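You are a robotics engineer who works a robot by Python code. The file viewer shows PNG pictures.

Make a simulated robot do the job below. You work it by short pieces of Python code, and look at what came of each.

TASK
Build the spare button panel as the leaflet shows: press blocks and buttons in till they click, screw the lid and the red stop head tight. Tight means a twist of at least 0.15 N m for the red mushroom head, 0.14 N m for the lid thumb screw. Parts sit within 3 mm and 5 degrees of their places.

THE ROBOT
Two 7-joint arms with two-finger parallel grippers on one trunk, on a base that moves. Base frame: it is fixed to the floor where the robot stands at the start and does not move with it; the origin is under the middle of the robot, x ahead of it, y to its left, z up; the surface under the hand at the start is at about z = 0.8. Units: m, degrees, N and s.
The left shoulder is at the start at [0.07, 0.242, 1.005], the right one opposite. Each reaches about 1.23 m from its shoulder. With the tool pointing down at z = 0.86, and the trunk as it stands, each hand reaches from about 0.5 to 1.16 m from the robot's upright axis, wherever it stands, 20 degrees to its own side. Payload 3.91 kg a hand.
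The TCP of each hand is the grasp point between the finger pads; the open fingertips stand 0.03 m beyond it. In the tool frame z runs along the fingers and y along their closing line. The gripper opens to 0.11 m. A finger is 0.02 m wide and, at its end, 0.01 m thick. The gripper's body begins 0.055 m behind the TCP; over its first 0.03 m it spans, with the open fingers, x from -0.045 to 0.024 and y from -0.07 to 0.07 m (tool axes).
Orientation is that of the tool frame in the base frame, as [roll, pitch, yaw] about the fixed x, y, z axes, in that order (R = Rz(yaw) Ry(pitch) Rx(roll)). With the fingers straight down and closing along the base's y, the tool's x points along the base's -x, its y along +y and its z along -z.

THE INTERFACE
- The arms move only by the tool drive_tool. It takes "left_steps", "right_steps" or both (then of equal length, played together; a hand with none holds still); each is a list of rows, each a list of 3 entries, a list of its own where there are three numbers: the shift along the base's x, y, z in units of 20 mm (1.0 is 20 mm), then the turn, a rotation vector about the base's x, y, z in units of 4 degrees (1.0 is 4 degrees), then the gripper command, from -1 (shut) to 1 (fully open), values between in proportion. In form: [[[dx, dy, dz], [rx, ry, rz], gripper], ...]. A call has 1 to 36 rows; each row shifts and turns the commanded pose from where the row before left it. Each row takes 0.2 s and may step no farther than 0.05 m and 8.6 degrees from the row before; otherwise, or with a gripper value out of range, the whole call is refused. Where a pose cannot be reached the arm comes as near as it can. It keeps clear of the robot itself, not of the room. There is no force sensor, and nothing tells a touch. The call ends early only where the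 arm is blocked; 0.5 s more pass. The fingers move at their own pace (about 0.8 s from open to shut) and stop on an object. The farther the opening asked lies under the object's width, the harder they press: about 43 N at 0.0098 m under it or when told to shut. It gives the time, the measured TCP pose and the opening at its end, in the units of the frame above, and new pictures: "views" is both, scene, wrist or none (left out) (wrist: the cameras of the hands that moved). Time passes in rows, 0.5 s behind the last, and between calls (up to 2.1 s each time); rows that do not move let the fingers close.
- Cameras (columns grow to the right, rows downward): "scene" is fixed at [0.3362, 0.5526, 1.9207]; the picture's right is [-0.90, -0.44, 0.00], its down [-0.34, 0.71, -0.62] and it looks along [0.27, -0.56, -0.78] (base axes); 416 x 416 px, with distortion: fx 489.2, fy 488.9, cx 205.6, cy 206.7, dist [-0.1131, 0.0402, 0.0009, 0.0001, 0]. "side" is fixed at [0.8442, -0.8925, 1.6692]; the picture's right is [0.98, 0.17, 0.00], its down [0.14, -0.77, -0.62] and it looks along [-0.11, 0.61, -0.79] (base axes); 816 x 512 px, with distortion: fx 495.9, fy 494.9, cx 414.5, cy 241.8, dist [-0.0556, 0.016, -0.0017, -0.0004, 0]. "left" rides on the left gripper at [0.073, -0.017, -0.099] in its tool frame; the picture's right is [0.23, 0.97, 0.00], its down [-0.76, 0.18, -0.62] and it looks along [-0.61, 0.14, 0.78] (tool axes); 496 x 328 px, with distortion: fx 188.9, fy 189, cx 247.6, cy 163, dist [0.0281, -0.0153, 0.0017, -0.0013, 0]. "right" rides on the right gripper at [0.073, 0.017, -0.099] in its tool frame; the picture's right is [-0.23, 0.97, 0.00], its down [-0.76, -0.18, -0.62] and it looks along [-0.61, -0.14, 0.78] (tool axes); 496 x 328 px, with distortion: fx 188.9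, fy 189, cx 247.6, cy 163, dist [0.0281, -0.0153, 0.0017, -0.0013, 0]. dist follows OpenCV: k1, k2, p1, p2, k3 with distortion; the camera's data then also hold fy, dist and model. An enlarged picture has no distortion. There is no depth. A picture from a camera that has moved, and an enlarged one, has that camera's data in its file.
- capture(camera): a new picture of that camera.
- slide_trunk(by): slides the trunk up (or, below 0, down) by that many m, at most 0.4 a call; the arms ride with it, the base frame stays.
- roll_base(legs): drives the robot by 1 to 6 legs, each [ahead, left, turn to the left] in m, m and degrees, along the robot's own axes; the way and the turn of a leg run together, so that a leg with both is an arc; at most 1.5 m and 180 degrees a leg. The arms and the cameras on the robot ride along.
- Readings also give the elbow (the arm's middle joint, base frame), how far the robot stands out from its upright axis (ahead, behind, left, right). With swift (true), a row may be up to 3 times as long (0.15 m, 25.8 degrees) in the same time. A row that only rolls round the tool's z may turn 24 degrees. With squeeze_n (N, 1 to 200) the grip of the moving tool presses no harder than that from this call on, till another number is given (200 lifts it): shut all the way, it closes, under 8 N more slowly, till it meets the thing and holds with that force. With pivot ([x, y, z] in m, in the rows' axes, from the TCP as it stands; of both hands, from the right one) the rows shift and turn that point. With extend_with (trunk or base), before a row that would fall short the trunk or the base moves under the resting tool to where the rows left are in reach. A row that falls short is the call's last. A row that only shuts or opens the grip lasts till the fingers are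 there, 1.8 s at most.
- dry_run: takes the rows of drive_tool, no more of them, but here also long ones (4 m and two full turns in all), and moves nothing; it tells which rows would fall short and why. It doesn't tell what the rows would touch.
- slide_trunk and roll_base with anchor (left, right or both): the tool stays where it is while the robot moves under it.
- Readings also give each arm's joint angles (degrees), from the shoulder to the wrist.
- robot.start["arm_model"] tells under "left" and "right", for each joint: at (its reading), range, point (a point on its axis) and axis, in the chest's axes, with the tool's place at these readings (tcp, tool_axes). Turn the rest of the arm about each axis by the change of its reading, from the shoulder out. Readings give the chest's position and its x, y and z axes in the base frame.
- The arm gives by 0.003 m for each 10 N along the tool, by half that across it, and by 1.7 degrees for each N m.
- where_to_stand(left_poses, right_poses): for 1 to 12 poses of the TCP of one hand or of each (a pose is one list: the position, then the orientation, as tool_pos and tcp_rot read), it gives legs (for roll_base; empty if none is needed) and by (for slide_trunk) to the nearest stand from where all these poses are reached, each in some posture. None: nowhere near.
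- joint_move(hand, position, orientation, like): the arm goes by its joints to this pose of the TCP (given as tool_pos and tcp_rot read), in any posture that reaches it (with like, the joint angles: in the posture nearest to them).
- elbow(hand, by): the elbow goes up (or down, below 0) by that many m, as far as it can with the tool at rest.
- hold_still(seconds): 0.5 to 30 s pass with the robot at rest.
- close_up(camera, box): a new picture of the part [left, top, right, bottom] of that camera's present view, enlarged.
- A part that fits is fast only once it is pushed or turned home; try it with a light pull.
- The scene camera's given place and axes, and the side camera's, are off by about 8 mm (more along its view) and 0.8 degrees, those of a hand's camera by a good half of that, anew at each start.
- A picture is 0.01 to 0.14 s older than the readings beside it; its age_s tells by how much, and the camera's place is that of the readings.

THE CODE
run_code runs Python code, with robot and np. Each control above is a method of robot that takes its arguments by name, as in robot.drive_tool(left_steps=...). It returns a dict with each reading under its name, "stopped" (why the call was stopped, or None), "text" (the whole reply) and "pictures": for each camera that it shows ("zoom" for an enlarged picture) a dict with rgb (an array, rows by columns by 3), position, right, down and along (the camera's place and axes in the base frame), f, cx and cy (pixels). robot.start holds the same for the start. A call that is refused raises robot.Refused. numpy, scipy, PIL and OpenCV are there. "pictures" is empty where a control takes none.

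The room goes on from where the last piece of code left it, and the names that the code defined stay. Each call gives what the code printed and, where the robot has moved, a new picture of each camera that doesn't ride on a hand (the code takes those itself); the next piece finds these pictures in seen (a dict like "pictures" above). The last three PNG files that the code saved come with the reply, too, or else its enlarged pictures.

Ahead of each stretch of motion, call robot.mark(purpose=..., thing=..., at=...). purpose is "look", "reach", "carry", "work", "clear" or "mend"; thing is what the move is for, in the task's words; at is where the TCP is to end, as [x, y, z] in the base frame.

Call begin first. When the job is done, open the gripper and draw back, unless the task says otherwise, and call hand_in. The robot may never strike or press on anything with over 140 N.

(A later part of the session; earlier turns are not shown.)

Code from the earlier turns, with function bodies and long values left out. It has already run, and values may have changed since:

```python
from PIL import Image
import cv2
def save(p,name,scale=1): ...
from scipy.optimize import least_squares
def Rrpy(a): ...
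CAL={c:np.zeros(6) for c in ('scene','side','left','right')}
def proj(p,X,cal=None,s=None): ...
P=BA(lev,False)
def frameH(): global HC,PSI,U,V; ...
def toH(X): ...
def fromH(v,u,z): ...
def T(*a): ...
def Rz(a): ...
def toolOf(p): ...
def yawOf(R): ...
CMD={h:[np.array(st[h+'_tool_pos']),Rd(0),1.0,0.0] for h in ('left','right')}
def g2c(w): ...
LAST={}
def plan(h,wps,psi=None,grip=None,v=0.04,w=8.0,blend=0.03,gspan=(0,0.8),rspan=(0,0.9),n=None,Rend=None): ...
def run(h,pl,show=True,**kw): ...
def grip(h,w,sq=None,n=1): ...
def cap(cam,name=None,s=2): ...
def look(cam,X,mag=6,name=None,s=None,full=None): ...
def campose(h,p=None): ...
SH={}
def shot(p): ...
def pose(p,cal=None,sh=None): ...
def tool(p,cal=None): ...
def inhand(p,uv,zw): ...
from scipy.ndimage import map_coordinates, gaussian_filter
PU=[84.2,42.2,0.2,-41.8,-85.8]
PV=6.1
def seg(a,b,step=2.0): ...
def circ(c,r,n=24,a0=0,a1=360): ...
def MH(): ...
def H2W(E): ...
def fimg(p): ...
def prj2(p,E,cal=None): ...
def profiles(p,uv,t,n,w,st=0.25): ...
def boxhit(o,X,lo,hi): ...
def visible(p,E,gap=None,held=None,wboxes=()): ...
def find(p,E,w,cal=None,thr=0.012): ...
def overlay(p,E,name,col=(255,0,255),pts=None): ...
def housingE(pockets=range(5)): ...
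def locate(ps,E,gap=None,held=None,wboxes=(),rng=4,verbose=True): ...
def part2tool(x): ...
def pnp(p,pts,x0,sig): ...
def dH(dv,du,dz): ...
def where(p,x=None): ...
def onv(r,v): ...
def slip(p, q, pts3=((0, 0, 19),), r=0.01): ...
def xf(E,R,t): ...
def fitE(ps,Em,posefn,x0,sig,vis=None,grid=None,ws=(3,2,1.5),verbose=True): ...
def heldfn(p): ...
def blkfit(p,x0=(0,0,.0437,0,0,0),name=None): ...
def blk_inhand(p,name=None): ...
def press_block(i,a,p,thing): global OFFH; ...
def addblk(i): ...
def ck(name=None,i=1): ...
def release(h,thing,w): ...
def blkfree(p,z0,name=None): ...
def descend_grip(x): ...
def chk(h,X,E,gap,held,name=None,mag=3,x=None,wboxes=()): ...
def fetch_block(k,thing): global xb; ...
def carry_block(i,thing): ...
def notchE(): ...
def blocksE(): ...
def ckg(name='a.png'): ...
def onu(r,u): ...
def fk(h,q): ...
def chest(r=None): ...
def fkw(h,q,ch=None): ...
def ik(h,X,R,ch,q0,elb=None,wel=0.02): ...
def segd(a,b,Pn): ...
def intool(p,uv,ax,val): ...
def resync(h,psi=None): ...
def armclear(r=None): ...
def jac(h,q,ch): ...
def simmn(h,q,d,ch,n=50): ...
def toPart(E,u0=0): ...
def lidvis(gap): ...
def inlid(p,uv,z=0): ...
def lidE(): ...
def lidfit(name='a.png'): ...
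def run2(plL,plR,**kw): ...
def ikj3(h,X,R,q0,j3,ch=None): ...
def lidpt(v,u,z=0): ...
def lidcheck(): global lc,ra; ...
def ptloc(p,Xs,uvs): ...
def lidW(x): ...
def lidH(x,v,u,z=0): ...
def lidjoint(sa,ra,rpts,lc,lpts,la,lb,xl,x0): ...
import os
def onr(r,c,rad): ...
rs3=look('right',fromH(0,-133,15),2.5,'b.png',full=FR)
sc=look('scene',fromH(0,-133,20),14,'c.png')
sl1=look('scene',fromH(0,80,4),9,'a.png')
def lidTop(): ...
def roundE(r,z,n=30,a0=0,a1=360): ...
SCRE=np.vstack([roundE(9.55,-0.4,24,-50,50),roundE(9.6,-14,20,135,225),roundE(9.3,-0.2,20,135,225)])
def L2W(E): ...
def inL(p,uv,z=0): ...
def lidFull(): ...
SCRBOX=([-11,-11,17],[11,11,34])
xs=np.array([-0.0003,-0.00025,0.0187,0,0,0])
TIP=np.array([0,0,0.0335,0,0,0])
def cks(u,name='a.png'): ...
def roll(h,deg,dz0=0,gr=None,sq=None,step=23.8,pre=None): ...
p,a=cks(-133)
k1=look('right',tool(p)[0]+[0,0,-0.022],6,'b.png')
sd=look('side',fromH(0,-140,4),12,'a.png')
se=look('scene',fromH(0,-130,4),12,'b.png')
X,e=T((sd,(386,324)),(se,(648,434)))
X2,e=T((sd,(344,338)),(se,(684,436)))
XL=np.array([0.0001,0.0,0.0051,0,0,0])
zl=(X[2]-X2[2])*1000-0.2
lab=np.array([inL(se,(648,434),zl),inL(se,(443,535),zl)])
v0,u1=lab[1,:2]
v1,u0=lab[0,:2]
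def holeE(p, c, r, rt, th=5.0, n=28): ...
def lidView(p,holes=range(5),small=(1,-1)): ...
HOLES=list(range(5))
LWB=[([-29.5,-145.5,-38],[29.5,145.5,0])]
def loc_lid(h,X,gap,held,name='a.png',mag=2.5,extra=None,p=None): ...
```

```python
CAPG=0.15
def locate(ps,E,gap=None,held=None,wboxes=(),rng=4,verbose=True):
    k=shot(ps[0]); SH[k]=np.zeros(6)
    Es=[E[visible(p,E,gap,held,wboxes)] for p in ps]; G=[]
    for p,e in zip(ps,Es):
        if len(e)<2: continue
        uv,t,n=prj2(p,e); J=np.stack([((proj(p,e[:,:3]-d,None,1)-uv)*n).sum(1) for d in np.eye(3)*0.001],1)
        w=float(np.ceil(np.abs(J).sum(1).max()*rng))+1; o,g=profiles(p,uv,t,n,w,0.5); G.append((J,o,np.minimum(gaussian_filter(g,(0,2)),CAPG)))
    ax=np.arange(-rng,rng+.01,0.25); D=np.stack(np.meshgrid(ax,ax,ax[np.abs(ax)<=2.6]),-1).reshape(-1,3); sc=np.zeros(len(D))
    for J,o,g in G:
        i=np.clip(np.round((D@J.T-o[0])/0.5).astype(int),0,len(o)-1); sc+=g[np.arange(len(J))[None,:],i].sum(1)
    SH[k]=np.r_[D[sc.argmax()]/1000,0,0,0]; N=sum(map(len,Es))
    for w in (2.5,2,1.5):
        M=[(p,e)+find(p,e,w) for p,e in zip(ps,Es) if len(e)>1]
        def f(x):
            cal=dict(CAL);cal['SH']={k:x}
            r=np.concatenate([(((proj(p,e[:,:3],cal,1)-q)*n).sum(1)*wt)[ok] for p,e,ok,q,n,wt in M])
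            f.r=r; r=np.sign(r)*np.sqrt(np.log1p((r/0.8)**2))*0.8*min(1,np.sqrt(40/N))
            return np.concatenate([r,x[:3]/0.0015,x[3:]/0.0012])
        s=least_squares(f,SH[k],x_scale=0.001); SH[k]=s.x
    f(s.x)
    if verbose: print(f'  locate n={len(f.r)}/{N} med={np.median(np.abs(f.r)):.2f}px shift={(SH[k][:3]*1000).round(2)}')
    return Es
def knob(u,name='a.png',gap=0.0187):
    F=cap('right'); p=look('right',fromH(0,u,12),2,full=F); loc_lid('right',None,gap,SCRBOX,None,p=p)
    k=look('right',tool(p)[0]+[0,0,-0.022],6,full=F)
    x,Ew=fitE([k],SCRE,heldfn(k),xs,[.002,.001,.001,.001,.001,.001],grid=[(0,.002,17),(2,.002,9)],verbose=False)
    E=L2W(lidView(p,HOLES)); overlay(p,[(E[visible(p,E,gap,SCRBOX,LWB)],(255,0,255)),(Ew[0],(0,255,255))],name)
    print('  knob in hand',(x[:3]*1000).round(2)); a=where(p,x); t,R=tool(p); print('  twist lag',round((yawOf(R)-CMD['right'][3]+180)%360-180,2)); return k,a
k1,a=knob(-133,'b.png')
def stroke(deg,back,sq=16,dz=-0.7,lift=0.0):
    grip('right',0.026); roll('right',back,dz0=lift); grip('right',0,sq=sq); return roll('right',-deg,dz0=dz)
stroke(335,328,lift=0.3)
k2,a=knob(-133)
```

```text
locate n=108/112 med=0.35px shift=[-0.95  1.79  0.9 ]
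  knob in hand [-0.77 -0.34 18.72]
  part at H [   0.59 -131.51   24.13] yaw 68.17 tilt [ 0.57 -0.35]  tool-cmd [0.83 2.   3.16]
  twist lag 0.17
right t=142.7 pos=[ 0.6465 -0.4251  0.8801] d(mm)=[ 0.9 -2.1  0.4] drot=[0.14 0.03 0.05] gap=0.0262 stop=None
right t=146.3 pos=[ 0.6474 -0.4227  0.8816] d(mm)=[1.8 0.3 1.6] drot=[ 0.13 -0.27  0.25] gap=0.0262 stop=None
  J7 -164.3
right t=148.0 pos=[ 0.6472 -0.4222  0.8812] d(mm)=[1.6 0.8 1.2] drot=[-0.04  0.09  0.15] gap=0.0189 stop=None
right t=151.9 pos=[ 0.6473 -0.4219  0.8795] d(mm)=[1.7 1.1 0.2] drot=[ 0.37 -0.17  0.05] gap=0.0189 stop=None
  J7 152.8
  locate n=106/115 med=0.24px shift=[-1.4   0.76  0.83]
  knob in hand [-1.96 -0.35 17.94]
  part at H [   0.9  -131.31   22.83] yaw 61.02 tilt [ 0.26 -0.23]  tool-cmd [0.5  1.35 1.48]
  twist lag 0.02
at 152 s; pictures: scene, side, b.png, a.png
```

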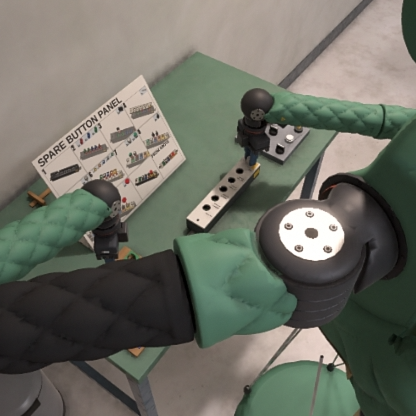

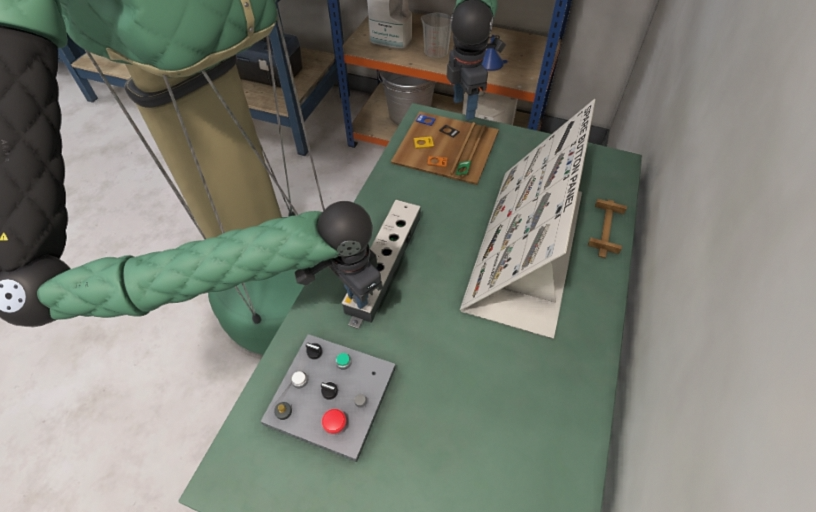

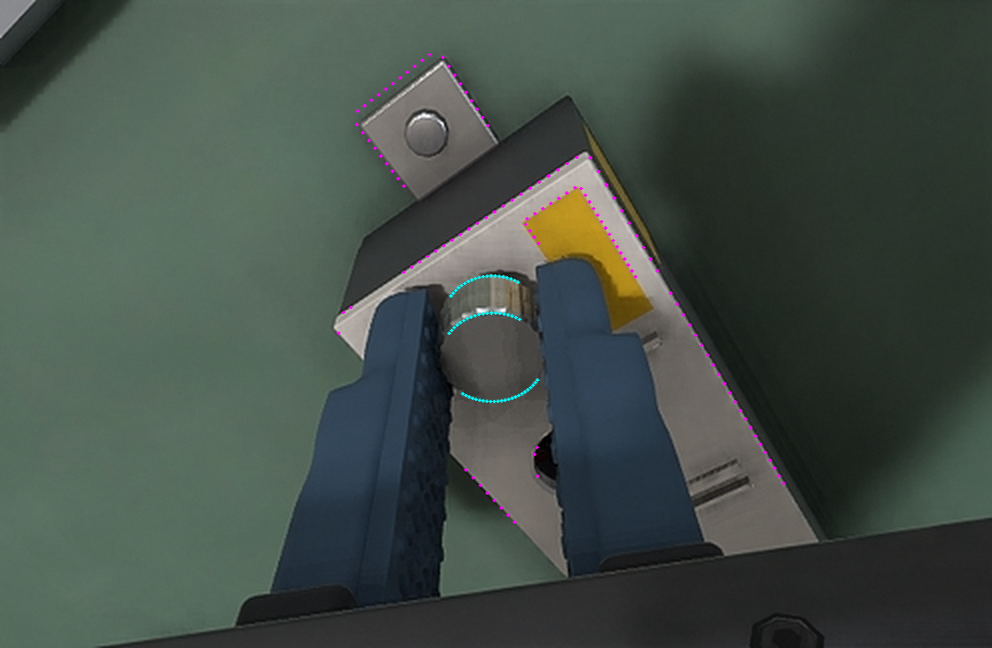

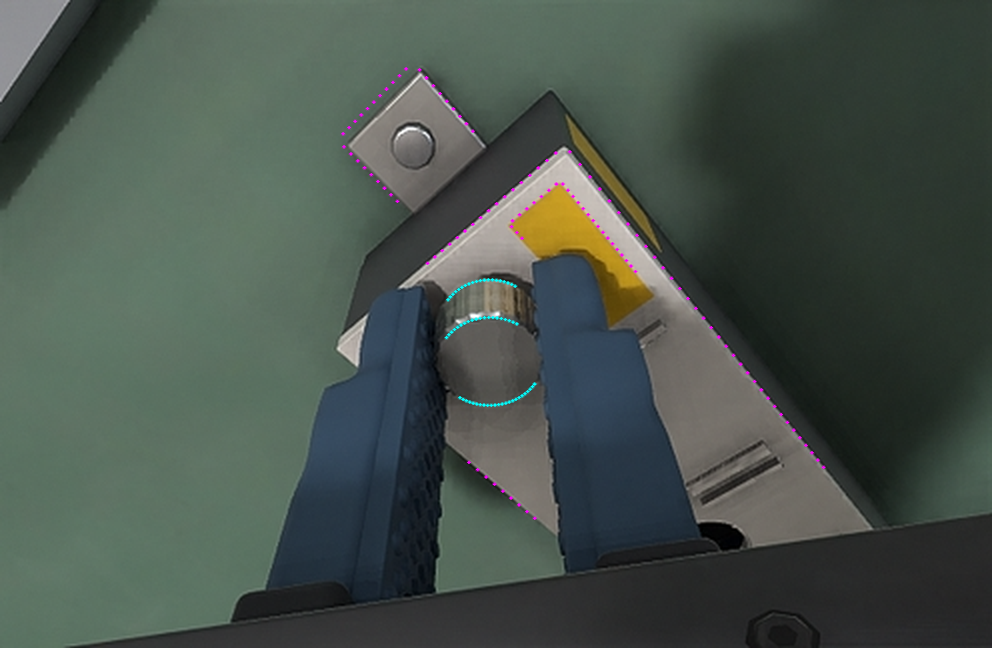

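```python
sd2=look('side',fromH(0,-140,4),12); se2=look('scene',fromH(0,-130,4),12)
def crop(p,X,half=90,z=3):
    im=np.asarray(p['rgb']).astype(np.uint8); u,v=proj(p,X,None,1); k=p['f']/np.linalg.norm(X-pose(p)[1])/1000; s=half*z/20/k
    M=np.array([[s,0,half*z-u*s],[0,s,half*z-v*s]]); return cv2.warpAffine(im,M,(2*half*z,2*half*z),flags=cv2.INTER_CUBIC),M
def sheet(items,name,half=55):
    ims=[]
    for p,X,E in items:
        im,M=crop(p,X,half)
        if E is not None:
            for u,v in proj(p,E[:,:3],None,1)@M[:,:2].T+M[:,2]: cv2.circle(im,(int(u*16),int(v*16)),14,(255,0,255),-1,cv2.LINE_AA,4)
        ims.append(im)
    Image.fromarray(np.hstack(ims)).save(name)
def kE(u,z): return H2W(np.vstack([circ((0,u,z),9.6,24),circ((0,u,z-14),9.6,24)]))
X=fromH(0,-133,15)
sheet([(sd,X,kE(-133.1,24.1)),(sd2,X,kE(-133.1,22.8)),(se,X,kE(-133.1,24.1)),(se2,X,kE(-133.1,22.8))],'a.png')
```

```text
at 152 s; pictures: a.png
```

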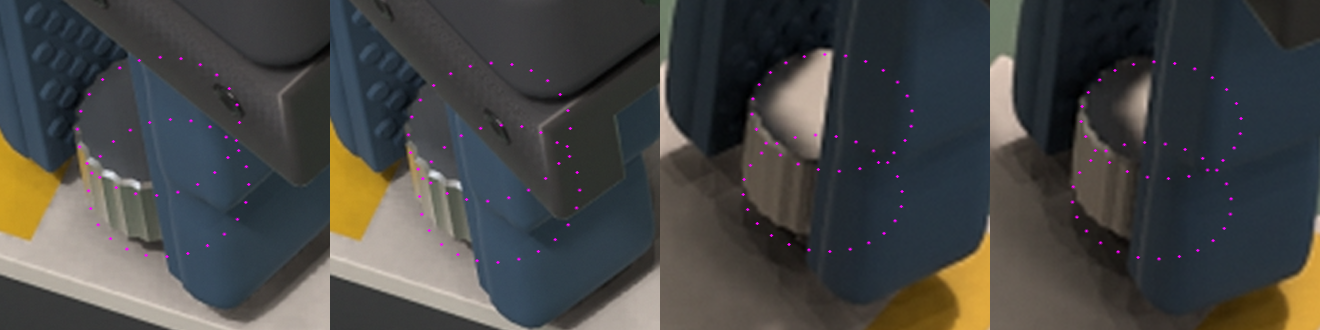

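```python
SCRE=np.vstack([roundE(9.55,-0.4,24,-50,50),roundE(9.6,-13.1,20,135,225),roundE(9.3,-0.2,20,135,225)])
def kE(u,z): return H2W(np.vstack([circ((0,u,z),9.6,24),circ((0,u,z-13.1),9.6,24)]))
KH=[(sd2,se2)]
def knobcheck(u,z):
    a=look('side',fromH(0,u*140/133,4),12); b=look('scene',fromH(0,u*130/133,4),12); KH.append((a,b)); X=fromH(0,u,15); E=kE(u,z)
    k,_=knob(u,'/tmp/x.png'); os.remove('/tmp/x.png')
    sheet([(KH[-2][0],X,E),(a,X,E),(KH[-2][1],X,E),(b,X,E)],'a.png'); return k
stroke(335,335,lift=0.3)
k3=knobcheck(-133.1,24.2)
```

```text
right t=152.6 pos=[ 0.6459 -0.4243  0.8793] d(mm)=[ 0.3 -1.3  0. ] drot=[0.05 0.22 0.15] gap=0.0259 stop=None
right t=156.3 pos=[ 0.6454 -0.424   0.8804] d(mm)=[-0.2 -1.   0.8] drot=[0.18 0.09 0.15] gap=0.0259 stop=None
  J7 -164.5
right t=157.6 pos=[ 0.6456 -0.4226  0.8797] d(mm)=[-0.   0.4  0.1] drot=[0.31 0.04 0.15] gap=0.0188 stop=None
right t=161.6 pos=[ 0.6476 -0.4217  0.8799] d(mm)=[2.  1.3 1. ] drot=[ 0.23 -0.19  0.25] gap=0.0188 stop=None
  J7 152.7
  locate n=108/115 med=0.25px shift=[-1.32  0.31  1.32]
  knob in hand [-1.42 -0.27 17.58]
  part at H [   0.6  -131.59   22.39] yaw 61.28 tilt [ 0.21 -0.19]  tool-cmd [0.56 1.51 1.09]
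  twist lag 0.28
at 162 s; pictures: scene, side, a.png
```

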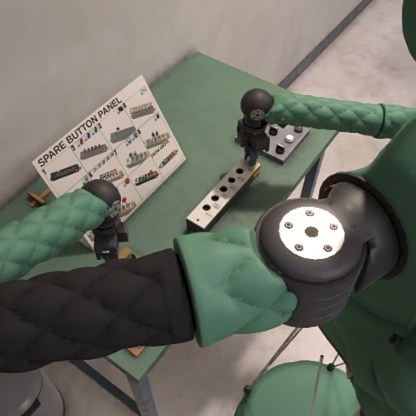

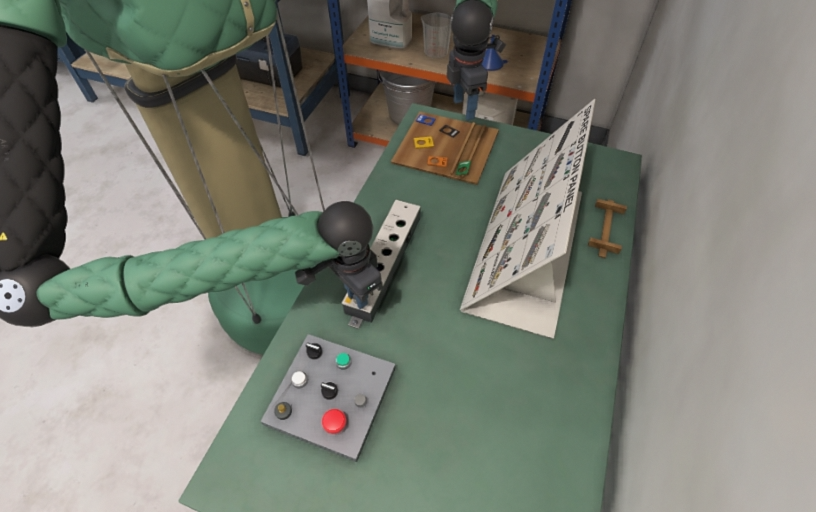

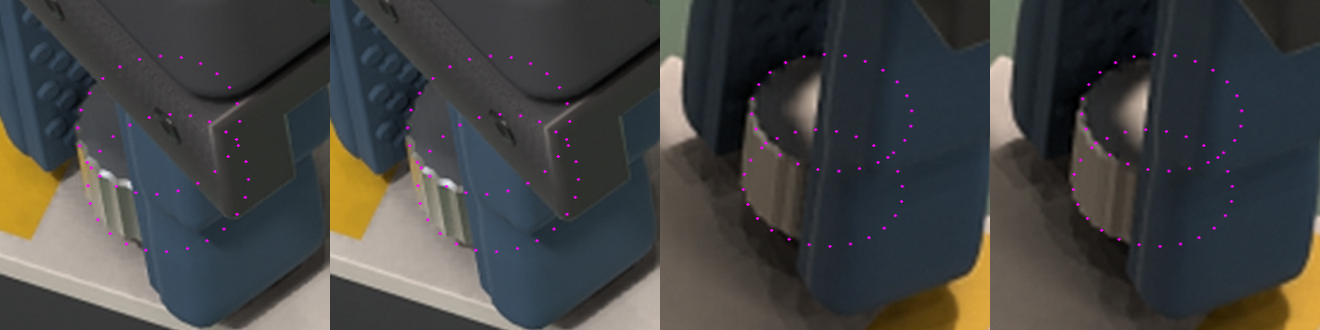

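```python
def relrot(pa,pb):
    # rotation of the hand about the vertical between two full pictures, from the background
    def und(p):
        K=np.array([[p['f'],0,p['cx']],[0,p['fy'],p['cy']],[0,0,1]]); return K
    ga,gb=[cv2.cvtColor(np.asarray(p['rgb']).astype(np.uint8),cv2.COLOR_RGB2GRAY) for p in (pa,pb)]
    return ga,gb
def flutes(k):
    # phase of the knurl against the fingers, from the knob's top edge
    x,_=fitE([k],SCRE,heldfn(k),xs,[.002,.001,.001,.001,.001,.001],grid=[(0,.002,17),(2,.002,9)],verbose=False); R,t=heldfn(k)(x)
    an=np.radians(np.arange(135,225,0.5)); rr=np.arange(8.3,10.3,0.04)
    W=np.stack([np.outer(np.cos(an),rr),np.outer(np.sin(an),rr),np.zeros((len(an),len(rr)))],-1).reshape(-1,3)/1000@R.T+t
    uv=proj(k,W,None,1); im=map_coordinates(fimg(k).mean(2),[uv[:,1],uv[:,0]],order=1).reshape(len(an),len(rr))
    return (np.clip(im,0,1)*255).astype(np.uint8).T[::-1]
def yawlag():
    F=cap('right'); y1=yawOf(toolOf(F)[1]); y2=yawOf(Rrpy(LAST['right_tcp_rot'])); f=lambda y:(y-CMD['right'][3]+180)%360-180
    return round(f(y1),2),round(f(y2),2)
print(yawlag())
grip('right',0,sq=30,n=2); print(yawlag())
ks=[k3]
for d in (-3,-4):
    p,R,g,ps=CMD['right']; run('right',([(p,Rz(d/2)@R,g),(p,Rz(d)@R,g)],ps+d)); print(yawlag(),LAST['right_joint angles'])
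    ks.append(look('right',CMD['right'][0]+[0,0,-0.021],6))
Image.fromarray(cv2.resize(np.vstack([flutes(k) for k in ks]),None,fx=4,fy=2.5,interpolation=cv2.INTER_CUBIC)).save('a.png')
```

```text
(np.float64(0.3), np.float64(0.25))
right t=162.1 pos=[ 0.6477 -0.4217  0.8799] d(mm)=[2.1 1.3 1. ] drot=[ 0.3  -0.11  0.15] gap=0.0187 stop=None
(np.float64(0.21), np.float64(0.15))
right t=162.9 pos=[ 0.6476 -0.4217  0.8799] d(mm)=[2.  1.3 1. ] drot=[ 0.22 -0.2   0.25] gap=0.0187 stop=None
(np.float64(0.26), np.float64(0.25)) [31.7, 37.2, -53.4, 109.5, -132.8, 97.0, 155.4]
right t=163.5 pos=[ 0.6475 -0.4217  0.8799] d(mm)=[1.9 1.3 1. ] drot=[ 0.14 -0.28  0.45] gap=0.0187 stop=None
(np.float64(0.4), np.float64(0.45)) [31.1, 36.9, -52.5, 109.5, -133.3, 97.4, 158.8]
at 163 s; pictures: scene, side, a.png
```

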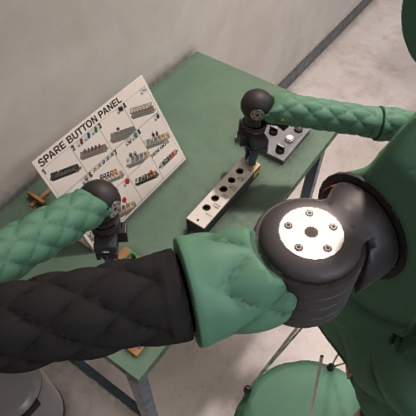

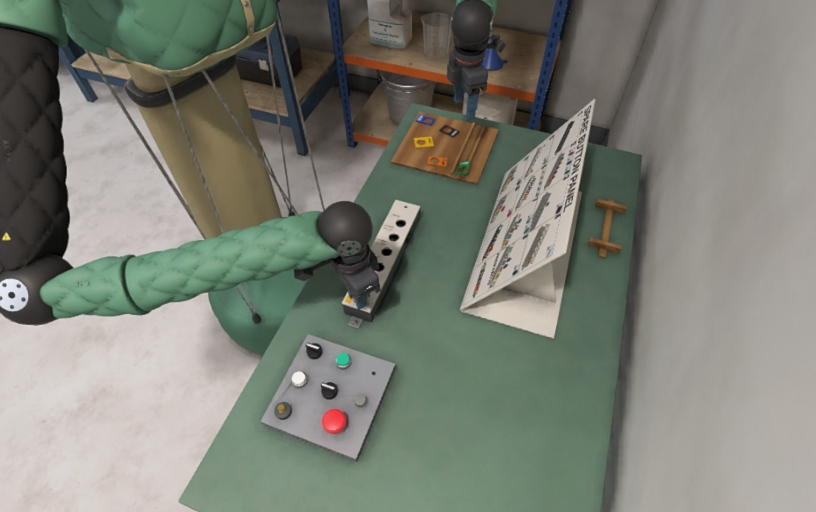

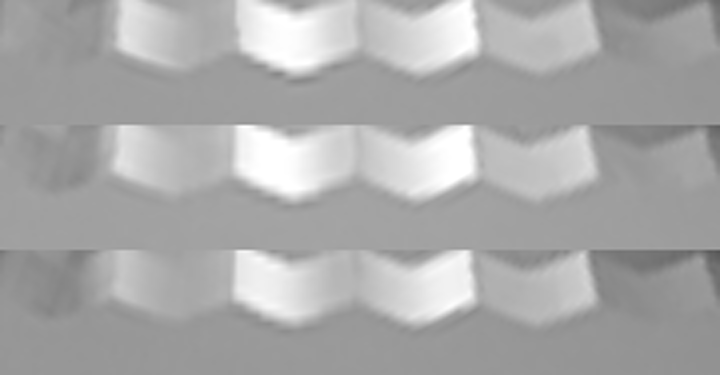

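```python
for d in (-5,-5):
    p,R,g,ps=CMD['right']; run('right',([(p,Rz(d/2)@R,g),(p,Rz(d)@R,g)],ps+d)); print(yawlag(),LAST['right_joint angles'])
    ks.append(look('right',CMD['right'][0]+[0,0,-0.021],6))
Image.fromarray(cv2.resize(np.vstack([flutes(k) for k in ks]),None,fx=4,fy=1.6,interpolation=cv2.INTER_CUBIC)).save('a.png')
```

```text
right t=164.1 pos=[ 0.6475 -0.4216  0.8799] d(mm)=[1.9 1.4 1. ] drot=[ 0.2  -0.09  0.55] gap=0.0187 stop=None
(np.float64(0.51), np.float64(0.55)) [30.4, 36.3, -51.6, 109.4, -133.9, 98.1, 163.2]
right t=164.7 pos=[ 0.6474 -0.4216  0.8799] d(mm)=[1.8 1.4 1. ] drot=[ 0.09 -0.3   0.35] gap=0.0187 stop=None
(np.float64(0.26), np.float64(0.35)) [29.5, 35.9, -50.4, 109.5, -134.6, 98.5, 167.7]
at 165 s; pictures: scene, side, a.png
```

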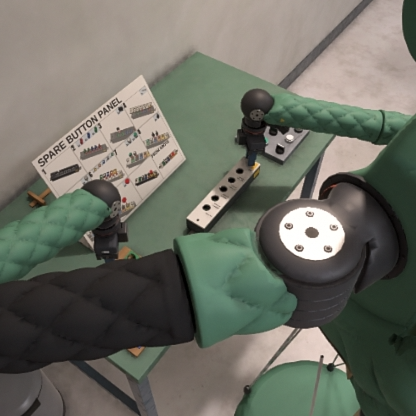

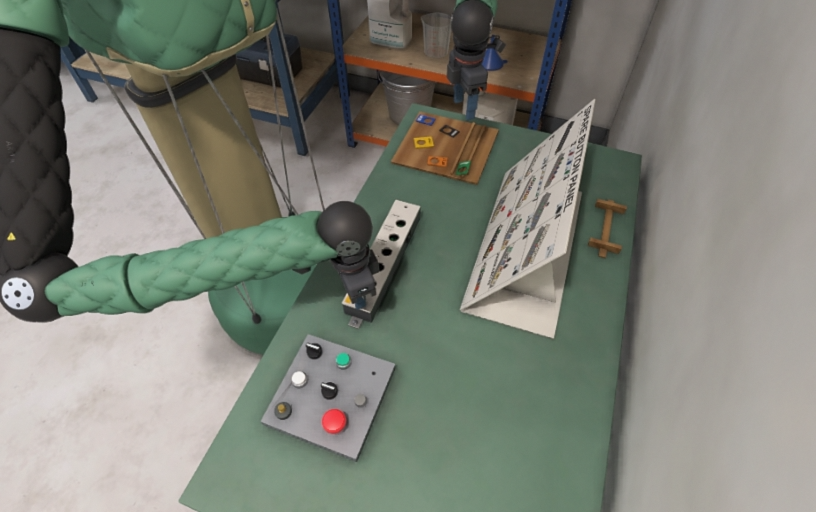

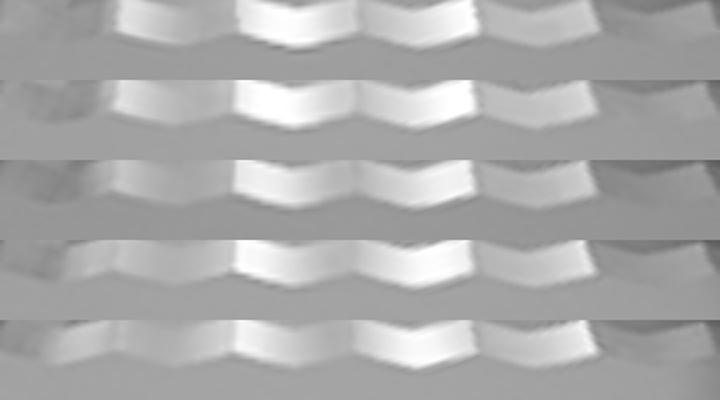

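```python
grip('right',0.026); print(yawlag()); roll('right',75); print(yawlag()); grip('right',0,sq=30); print(yawlag())
ks=[look('right',CMD['right'][0]+[0,0,-0.021],6)]
def nudge(d,n=2):
    p,R,g,ps=CMD['right']; run('right',([(p,Rz(d*(i+1)/n)@R,g) for i in range(n)],ps+d),show=False); print(d,yawlag(),LAST['right_finger_gap'],LAST['right_joint angles'][6])
    ks.append(look('right',CMD['right'][0]+[0,0,-0.021],6))
def showflutes(): Image.fromarray(cv2.resize(np.vstack([flutes(k) for k in ks]),None,fx=4,fy=1.6,interpolation=cv2.INTER_CUBIC)).save('a.png')
nudge(-35,5); nudge(-5)
showflutes()
```

```text
right t=165.5 pos=[ 0.6462 -0.4254  0.8778] d(mm)=[ 0.6 -2.4 -1.1] drot=[-0.03  0.22  0.25] gap=0.0254 stop=None
(np.float64(0.3), np.float64(0.25))
right t=167.0 pos=[ 0.6457 -0.4238  0.8791] d(mm)=[ 0.1 -0.8  0.2] drot=[ 0.   -0.    0.05] gap=0.0254 stop=None
  J7 99.9
(np.float64(0.1), np.float64(0.05))
right t=167.7 pos=[ 0.6479 -0.4238  0.8781] d(mm)=[ 2.3 -0.8 -0.8] drot=[ 0.13 -0.06  0.25] gap=0.0187 stop=None
(np.float64(0.23), np.float64(0.25))
-35 (np.float64(0.23), np.float64(0.15)) 0.0187 132.2
-5 (np.float64(0.32), np.float64(0.35)) 0.0187 136.7
at 170 s; pictures: scene, side, a.png
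```

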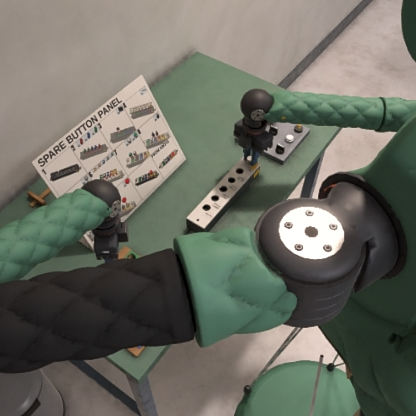

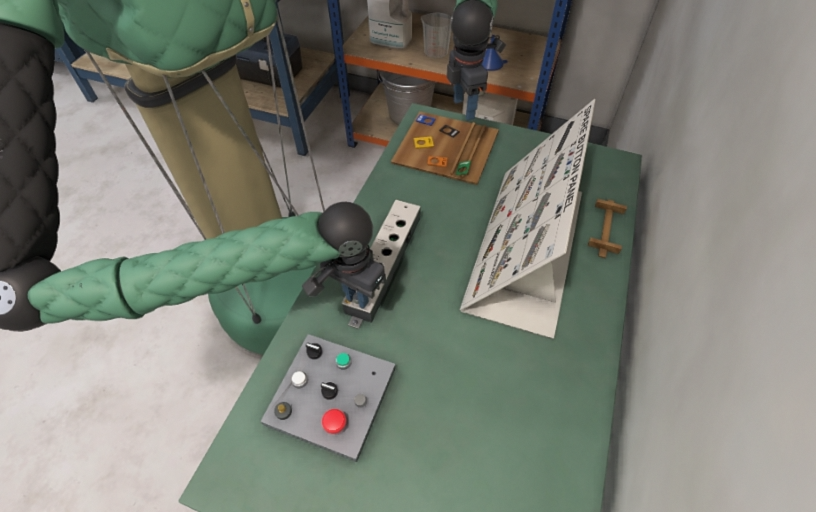

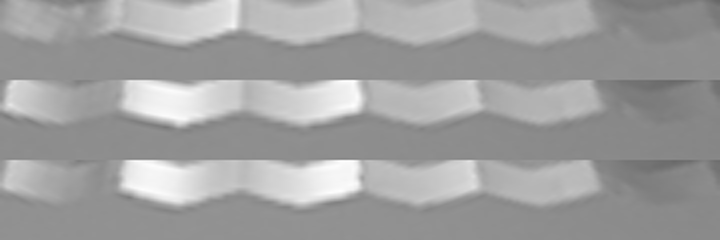

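```python
a=look('side',fromH(0,-140,4),12); b=look('scene',fromH(0,-130,4),12); KH.append((a,b))
X=fromH(0,-133,15); E=kE(-133.1,24.2)
def sheet(items,name,half=55,z=3):
    ims=[]
    for p,X,E in items:
        im,M=crop(p,X,half,z)
        if E is not None:
            for u,v in proj(p,E[:,:3],None,1)@M[:,:2].T+M[:,2]: cv2.circle(im,(int(u*16),int(v*16)),14,(255,0,255),-1,cv2.LINE_AA,4)
        ims.append(im)
    Image.fromarray(np.hstack(ims)).save(name)
sheet([(a,X,E),(b,X,E)],'a.png',55,5)
k,_=knob(-133,'b.png')
```

```text
locate n=72/79 med=0.16px shift=[-1.59  0.54  1.7 ]
  knob in hand [-2.35 -0.27 16.44]
  part at H [   0.17 -131.72   23.04] yaw 79.33 tilt [ 0.03 -0.09]  tool-cmd [0.36 0.3  0.6 ]
  twist lag 0.33
at 170 s; pictures: a.png, b.png
```

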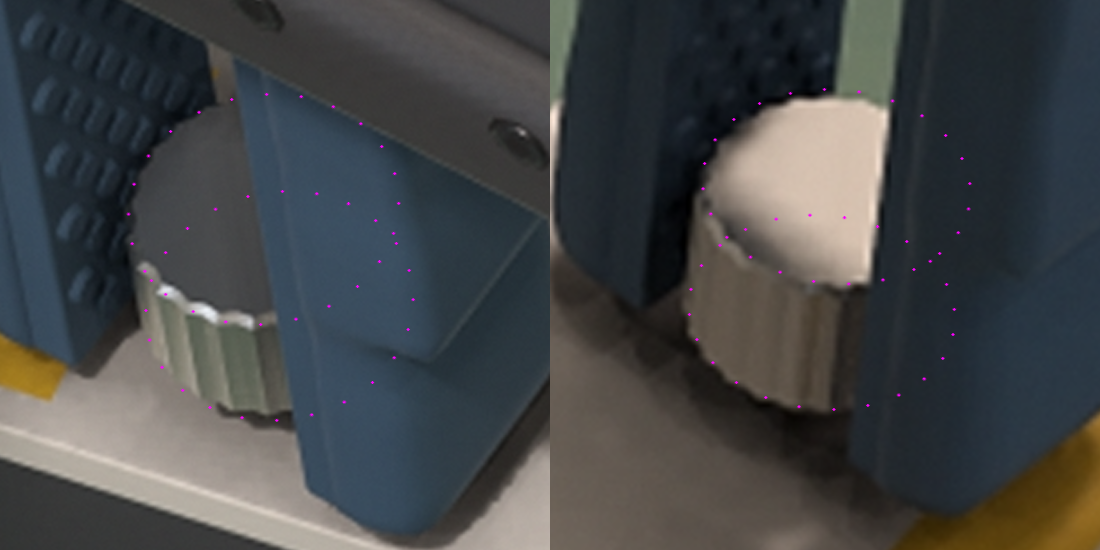

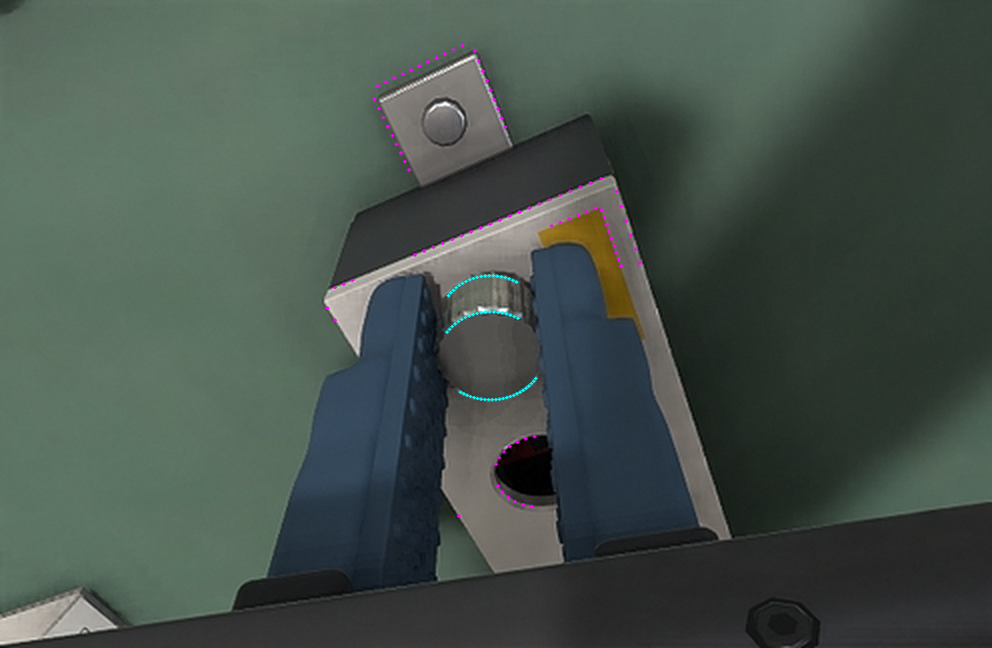

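```python
def knobfix(a,b,u,z0=24.3,ra_=(185,240),rb_=(-5,70)):
    Ea=np.vstack([circ((0,0,-0.3),9.4,16,*ra_),circ((0,0,-13),9.6,16,ra_[0]+10,ra_[1])])
    Eb=np.vstack([circ((0,0,0),9.3,16,-75,-20),circ((0,0,-13),9.6,20,rb_[0]+15,rb_[1]),seg((9.0,-3.3,-2),(9.0,-3.3,-11),1)])
    fn=lambda x:(MH(),fromH(0,u,z0)+MH()@x[:3])
    x,Ew=fitE([a,b],[Ea,Eb],fn,np.zeros(3),[.0005,.001,.003],grid=[(1,.001,9),(2,.002,17)],ws=(2,1.5),verbose=False); print('  knob top',(x*1000+[0,u,z0]).round(2)); return Ew
its=[]
for a,b in [(sd,se)]+KH:
    Ew=knobfix(a,b,-133.1); its.append((b,X,Ew[1]))
sheet(its,'a.png',50,3)
```

```text
knob top [  -0.09 -132.44   25.97]
  knob top [  -0.1  -132.52   25.13]
  knob top [  -0.07 -132.56   24.37]
  knob top [  -0.06 -132.72   24.06]
at 170 s; pictures: a.png
```

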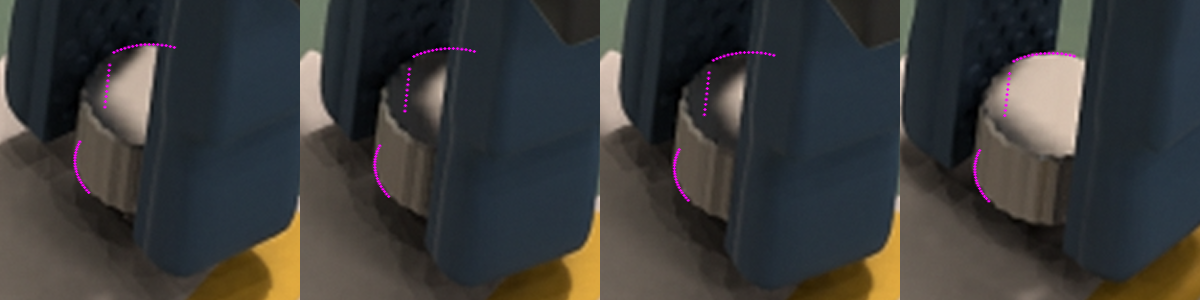

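```python
def kc(u):
    a=look('side',fromH(0,u*140/133,4),12); b=look('scene',fromH(0,u*130/133,4),12); KH.append((a,b)); Ew=knobfix(a,b,u,KZ[0]); X=fromH(0,u,15)
    sheet([(a,X,Ew[0]),(b,X,Ew[1])],'a.png',50,3); print('  lag',yawlag())
KZ=[23.8]
def roll(h,deg,dz0=0,gr=None,sq=None,step=23.8,pre=None,show=False):
    p,R,g,ps=CMD[h]; poses=[]
    if gr is not None: g=g2c(gr)
    if dz0: p=p+[0,0,dz0/1000]
    if pre is not None: p=p+pre
    if dz0 or gr is not None or pre is not None: poses.append((p,R,g))
    n=int(np.ceil(abs(deg)/step+1)); w=np.ones(n); w[0]=w[-1]=0.5; w=np.cumsum(w)/w.sum()*deg
    poses+=[(p,Rz(a)@R,g) for a in w]
    r=run(h,(poses,ps+deg),show=show,**({'squeeze_n':sq} if sq else {})); print('  J7',r[h+'_joint angles'][6],'t',r['time_s']); return r
def stroke(deg,back,sq=25,op=0.027):
    # open, wind back, shut and turn, in one flowing call
    p,R,g,ps=CMD['right']; poses=[(p,R,g2c(op))]
    def seq(R,deg,g):
        n=int(np.ceil(abs(deg)/23.8+1)); w=np.ones(n); w[0]=w[-1]=0.5; return [(p,Rz(a)@R,g) for a in np.cumsum(w)/w.sum()*deg]
    poses+=seq(R,back,g2c(op)); R2=poses[-1][1]; poses+=[(p,R2,-1.0)]; poses+=seq(R2,-deg,-1.0)
    r=run('right',(poses,ps+back-deg),squeeze_n=sq); print('  J7',r['right_joint angles'][6],len(poses)); return r
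roll('right',-28)
stroke(345,345); kc(-133.1)
```

```text
J7 161.8 t 170.6
right t=179.0 pos=[ 0.6461 -0.4227  0.8796] d(mm)=[0.5 0.3 0.7] drot=[ 0.14 -0.01  0.05] gap=0.0187 stop=None
  J7 162.1 34
  knob top [   0.08 -132.07   23.53]
  lag (np.float64(0.13), np.float64(0.05))
at 179 s; pictures: scene, side, a.png
```

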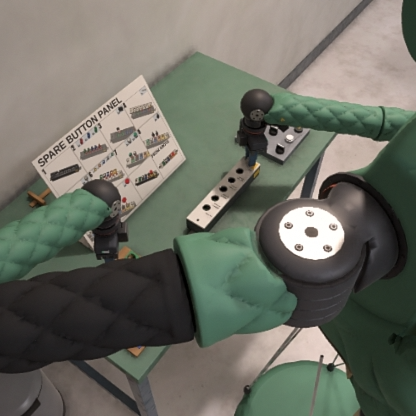

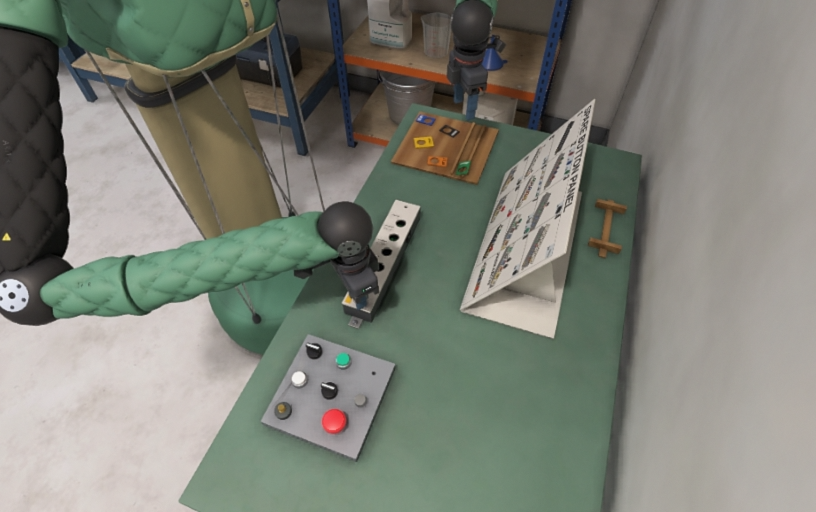

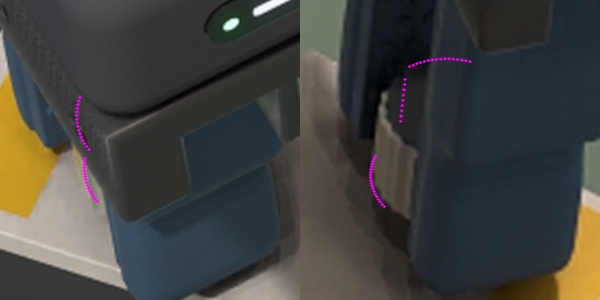

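```python
SCRE=np.vstack([roundE(9.45,-0.4,24,-50,50),roundE(9.5,-13.1,20,135,225),roundE(9.2,-0.2,20,135,225)])
def kh(u,name='a.png'):
    F=cap('right'); p=look('right',fromH(0,u,12),2,full=F); E=lidView(p,HOLES); locate([p],L2W(E[E[:,2]>-20]),0.0187,SCRBOX,LWB,rng=3,verbose=False)
    k=look('right',tool(p)[0]+[0,0,-0.02],6,full=F); t,R=tool(k)
    x,Ew=fitE([k],SCRE,heldfn(k),xs,[.002,.001,.002,.001,.001,.001],grid=[(0,.003,25),(2,.003,13)],verbose=False)
    Xk=t+R@x[:3]; o=pose(k)[1]; ax=fromH(0,u,0); d=Xk-o; s=((ax-o)[:2]@d[:2])/(d[:2]@d[:2])
    overlay(k,Ew[0],name); l=yawlag(); print('  knob',toH(Xk).round(2),'z on axis',round(toH(o+s*d)[2],2),'tips z',round(toH(t)[2]-29.85,1),'in hand',(x[:3]*1000).round(1),'lag',l); return np.mean(l)
kh(-132.8)
for i in range(2):
    stroke(345,345)
    if kh(-132.8)>0.42: break
```

```text
knob [  -0.03 -132.52   23.32] z on axis 23.56 tips z 9.3 in hand [-0.6 -0.1 15.8] lag (np.float64(0.13), np.float64(0.05))
right t=187.5 pos=[ 0.6458 -0.4238  0.8808] d(mm)=[ 0.2 -0.8  1.9] drot=[0.08 0.07 0.05] gap=0.0187 stop=None
  J7 162.6 34
  knob [   0.21 -132.37   22.73] z on axis 23.4 tips z 10.6 in hand [-3.2 -0.2 17.8] lag (np.float64(0.2), np.float64(0.05))
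right t=195.9 pos=[ 0.6455 -0.4229  0.8803] d(mm)=[-0.1  0.1  1.4] drot=[ 0.14 -0.01  0.15] gap=0.0187 stop=None
  J7 162.7 34
  knob [   0.12 -132.4    22.62] z on axis 23.16 tips z 9.8 in hand [-1.9 -0.1 17. ] lag (np.float64(0.13), np.float64(0.15))
at 196 s; pictures: scene, side, a.png
```

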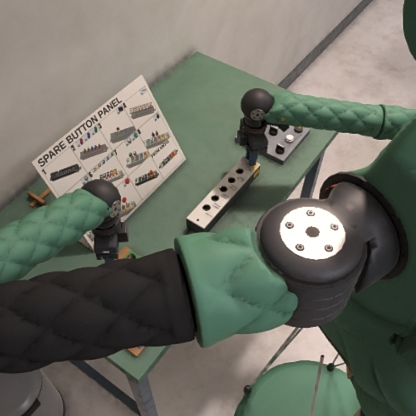

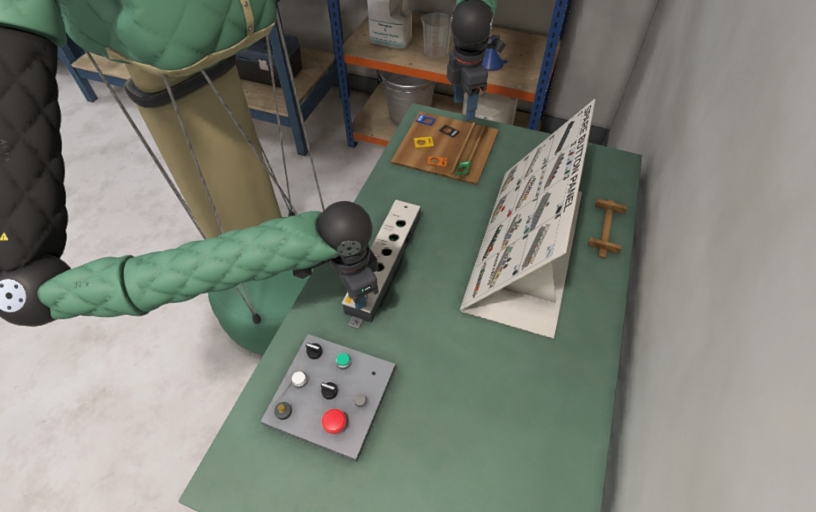

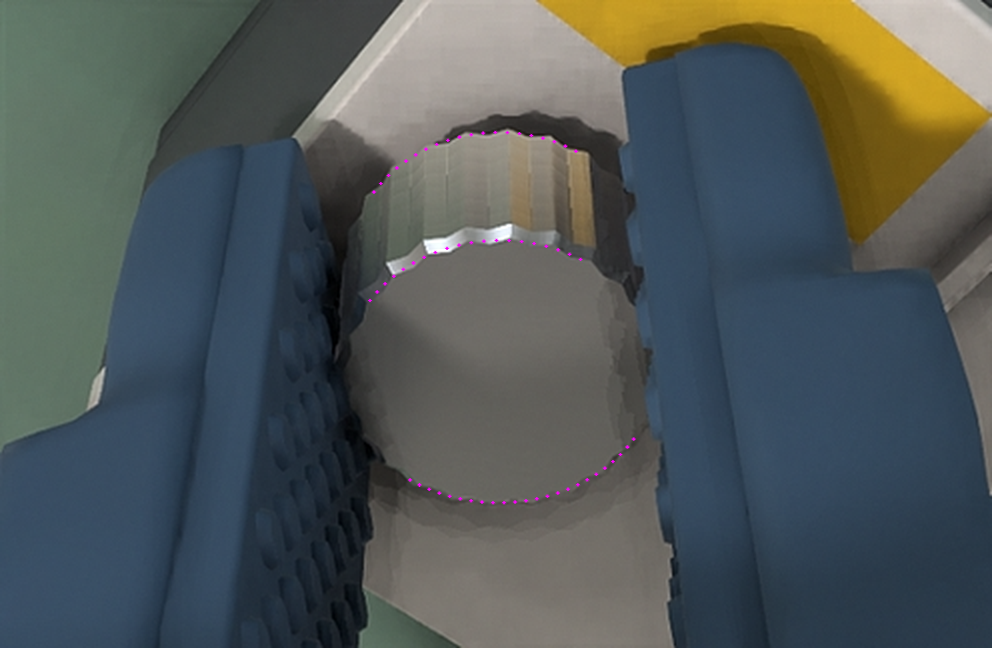

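```python
ks=[look('right',CMD['right'][0]+[0,0,-0.021],6)]
nudge(-5)
showflutes()
save(ks[-1],'b.png',2)
```

```text
-5 (np.float64(0.83), np.float64(0.75)) 0.0187 166.8
at 197 s; pictures: scene, side, a.png, b.png
```

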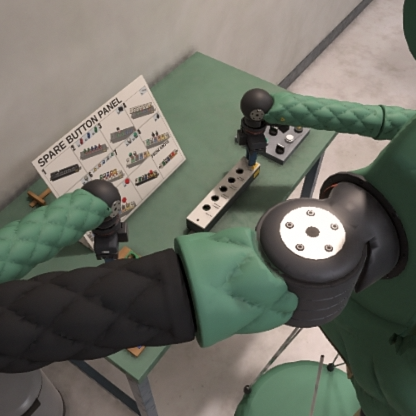

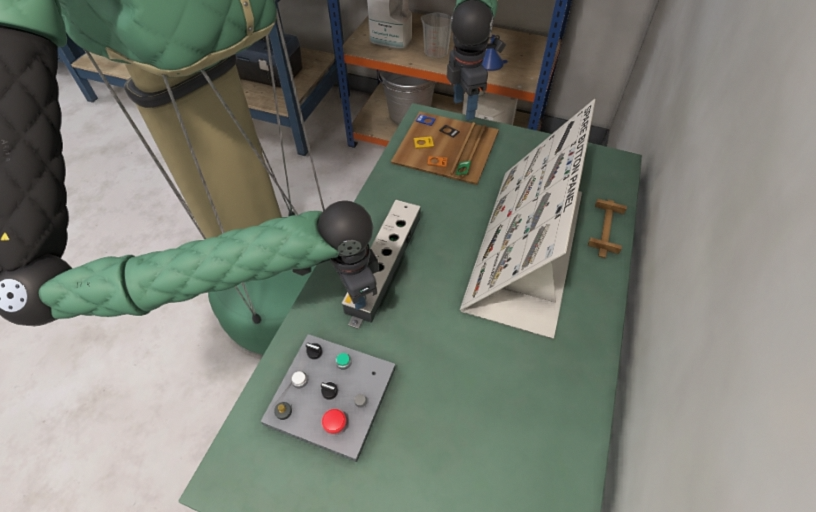

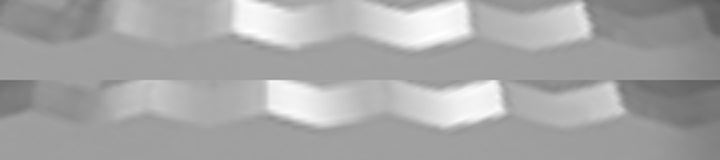

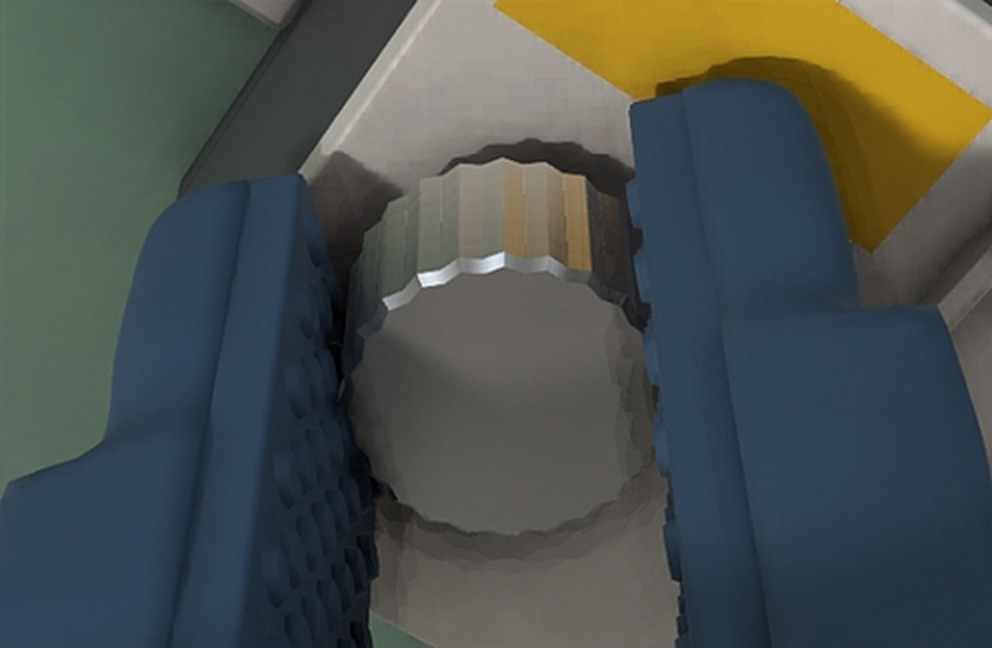

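```python
def goS(h,wps,psi=None,grip=None,sq=None,**kw):
    return run(h,plan(h,wps,psi,grip,**kw),swift=True,**({'squeeze_n':sq} if sq else {}))
robot.mark(purpose='clear',thing='lid thumb screw',at=[float(a) for a in CMD['right'][0]+[0,0,0.03]])
grip('right',0.032,sq=200)
s2=P['scr2']; p0=CMD['right'][0]
robot.mark(purpose='reach',thing='lid thumb screw',at=[float(s2[0]),float(s2[1]),0.857])
goS('right',[p0+[0,0,0.04],[s2[0],s2[1],0.92],[s2[0],s2[1],0.878]],PSI-180,v=0.035,w=18,blend=0.025,rspan=(0.15,0.9))
print(LAST['right_joint angles'])
def rackE():
    e=[seg((109.2,-400,-19),(109.2,-220.4,-19),3),seg((-70.3,-400,-19),(-70.3,-220.4,-19),3),seg((-70.3,-400.2,-19),(109.2,-400.2,-19),3),seg((-70.3,-220.4,-19),(109.2,-220.4,-19),3)]
    return H2W(np.vstack(e))
F=cap('right','b.png'); campose('right',F); k=look('right',s2+[0,0,-0.005],5,full=F)
x,Ew=fitE([k],SCRE,heldfn(k),(0,0,0.040,0,0,0),[.002,.002,.0012,.001,.001,.001],grid=[(0,.003,21),(1,.003,21)]); overlay(k,Ew[0],'a.png')
t,R=tool(k); print(R.T@(s2-t)*1000)
```

```text
right t=197.1 pos=[ 0.6472 -0.4224  0.88  ] d(mm)=[1.6 0.6 1.1] drot=[0.08 0.06 0.05] gap=0.0328 stop=None
right t=200.2 pos=[ 0.6959 -0.6117  0.8779] d(mm)=[ 1.2 -1.2 -0.1] drot=[ 0.07  0.39 -0.15] gap=0.0328 stop=None
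[50.8, 45.4, -69.2, 91.3, -117.0, 82.2, 22.3]
  cam-derived [ 0.6958 -0.6108  0.8783] d(mm)=[ 1.1  -0.31  0.34] drot=[ 0.07  0.34 -0.16]
  fit n=59/64 med=0.48px x=[ 0.9  -1.21 39.45] [ 0.    0.01 -0.  ]
[-0.8965 -0.1051 39.5749]
at 200 s; pictures: scene, side, b.png, a.png
```

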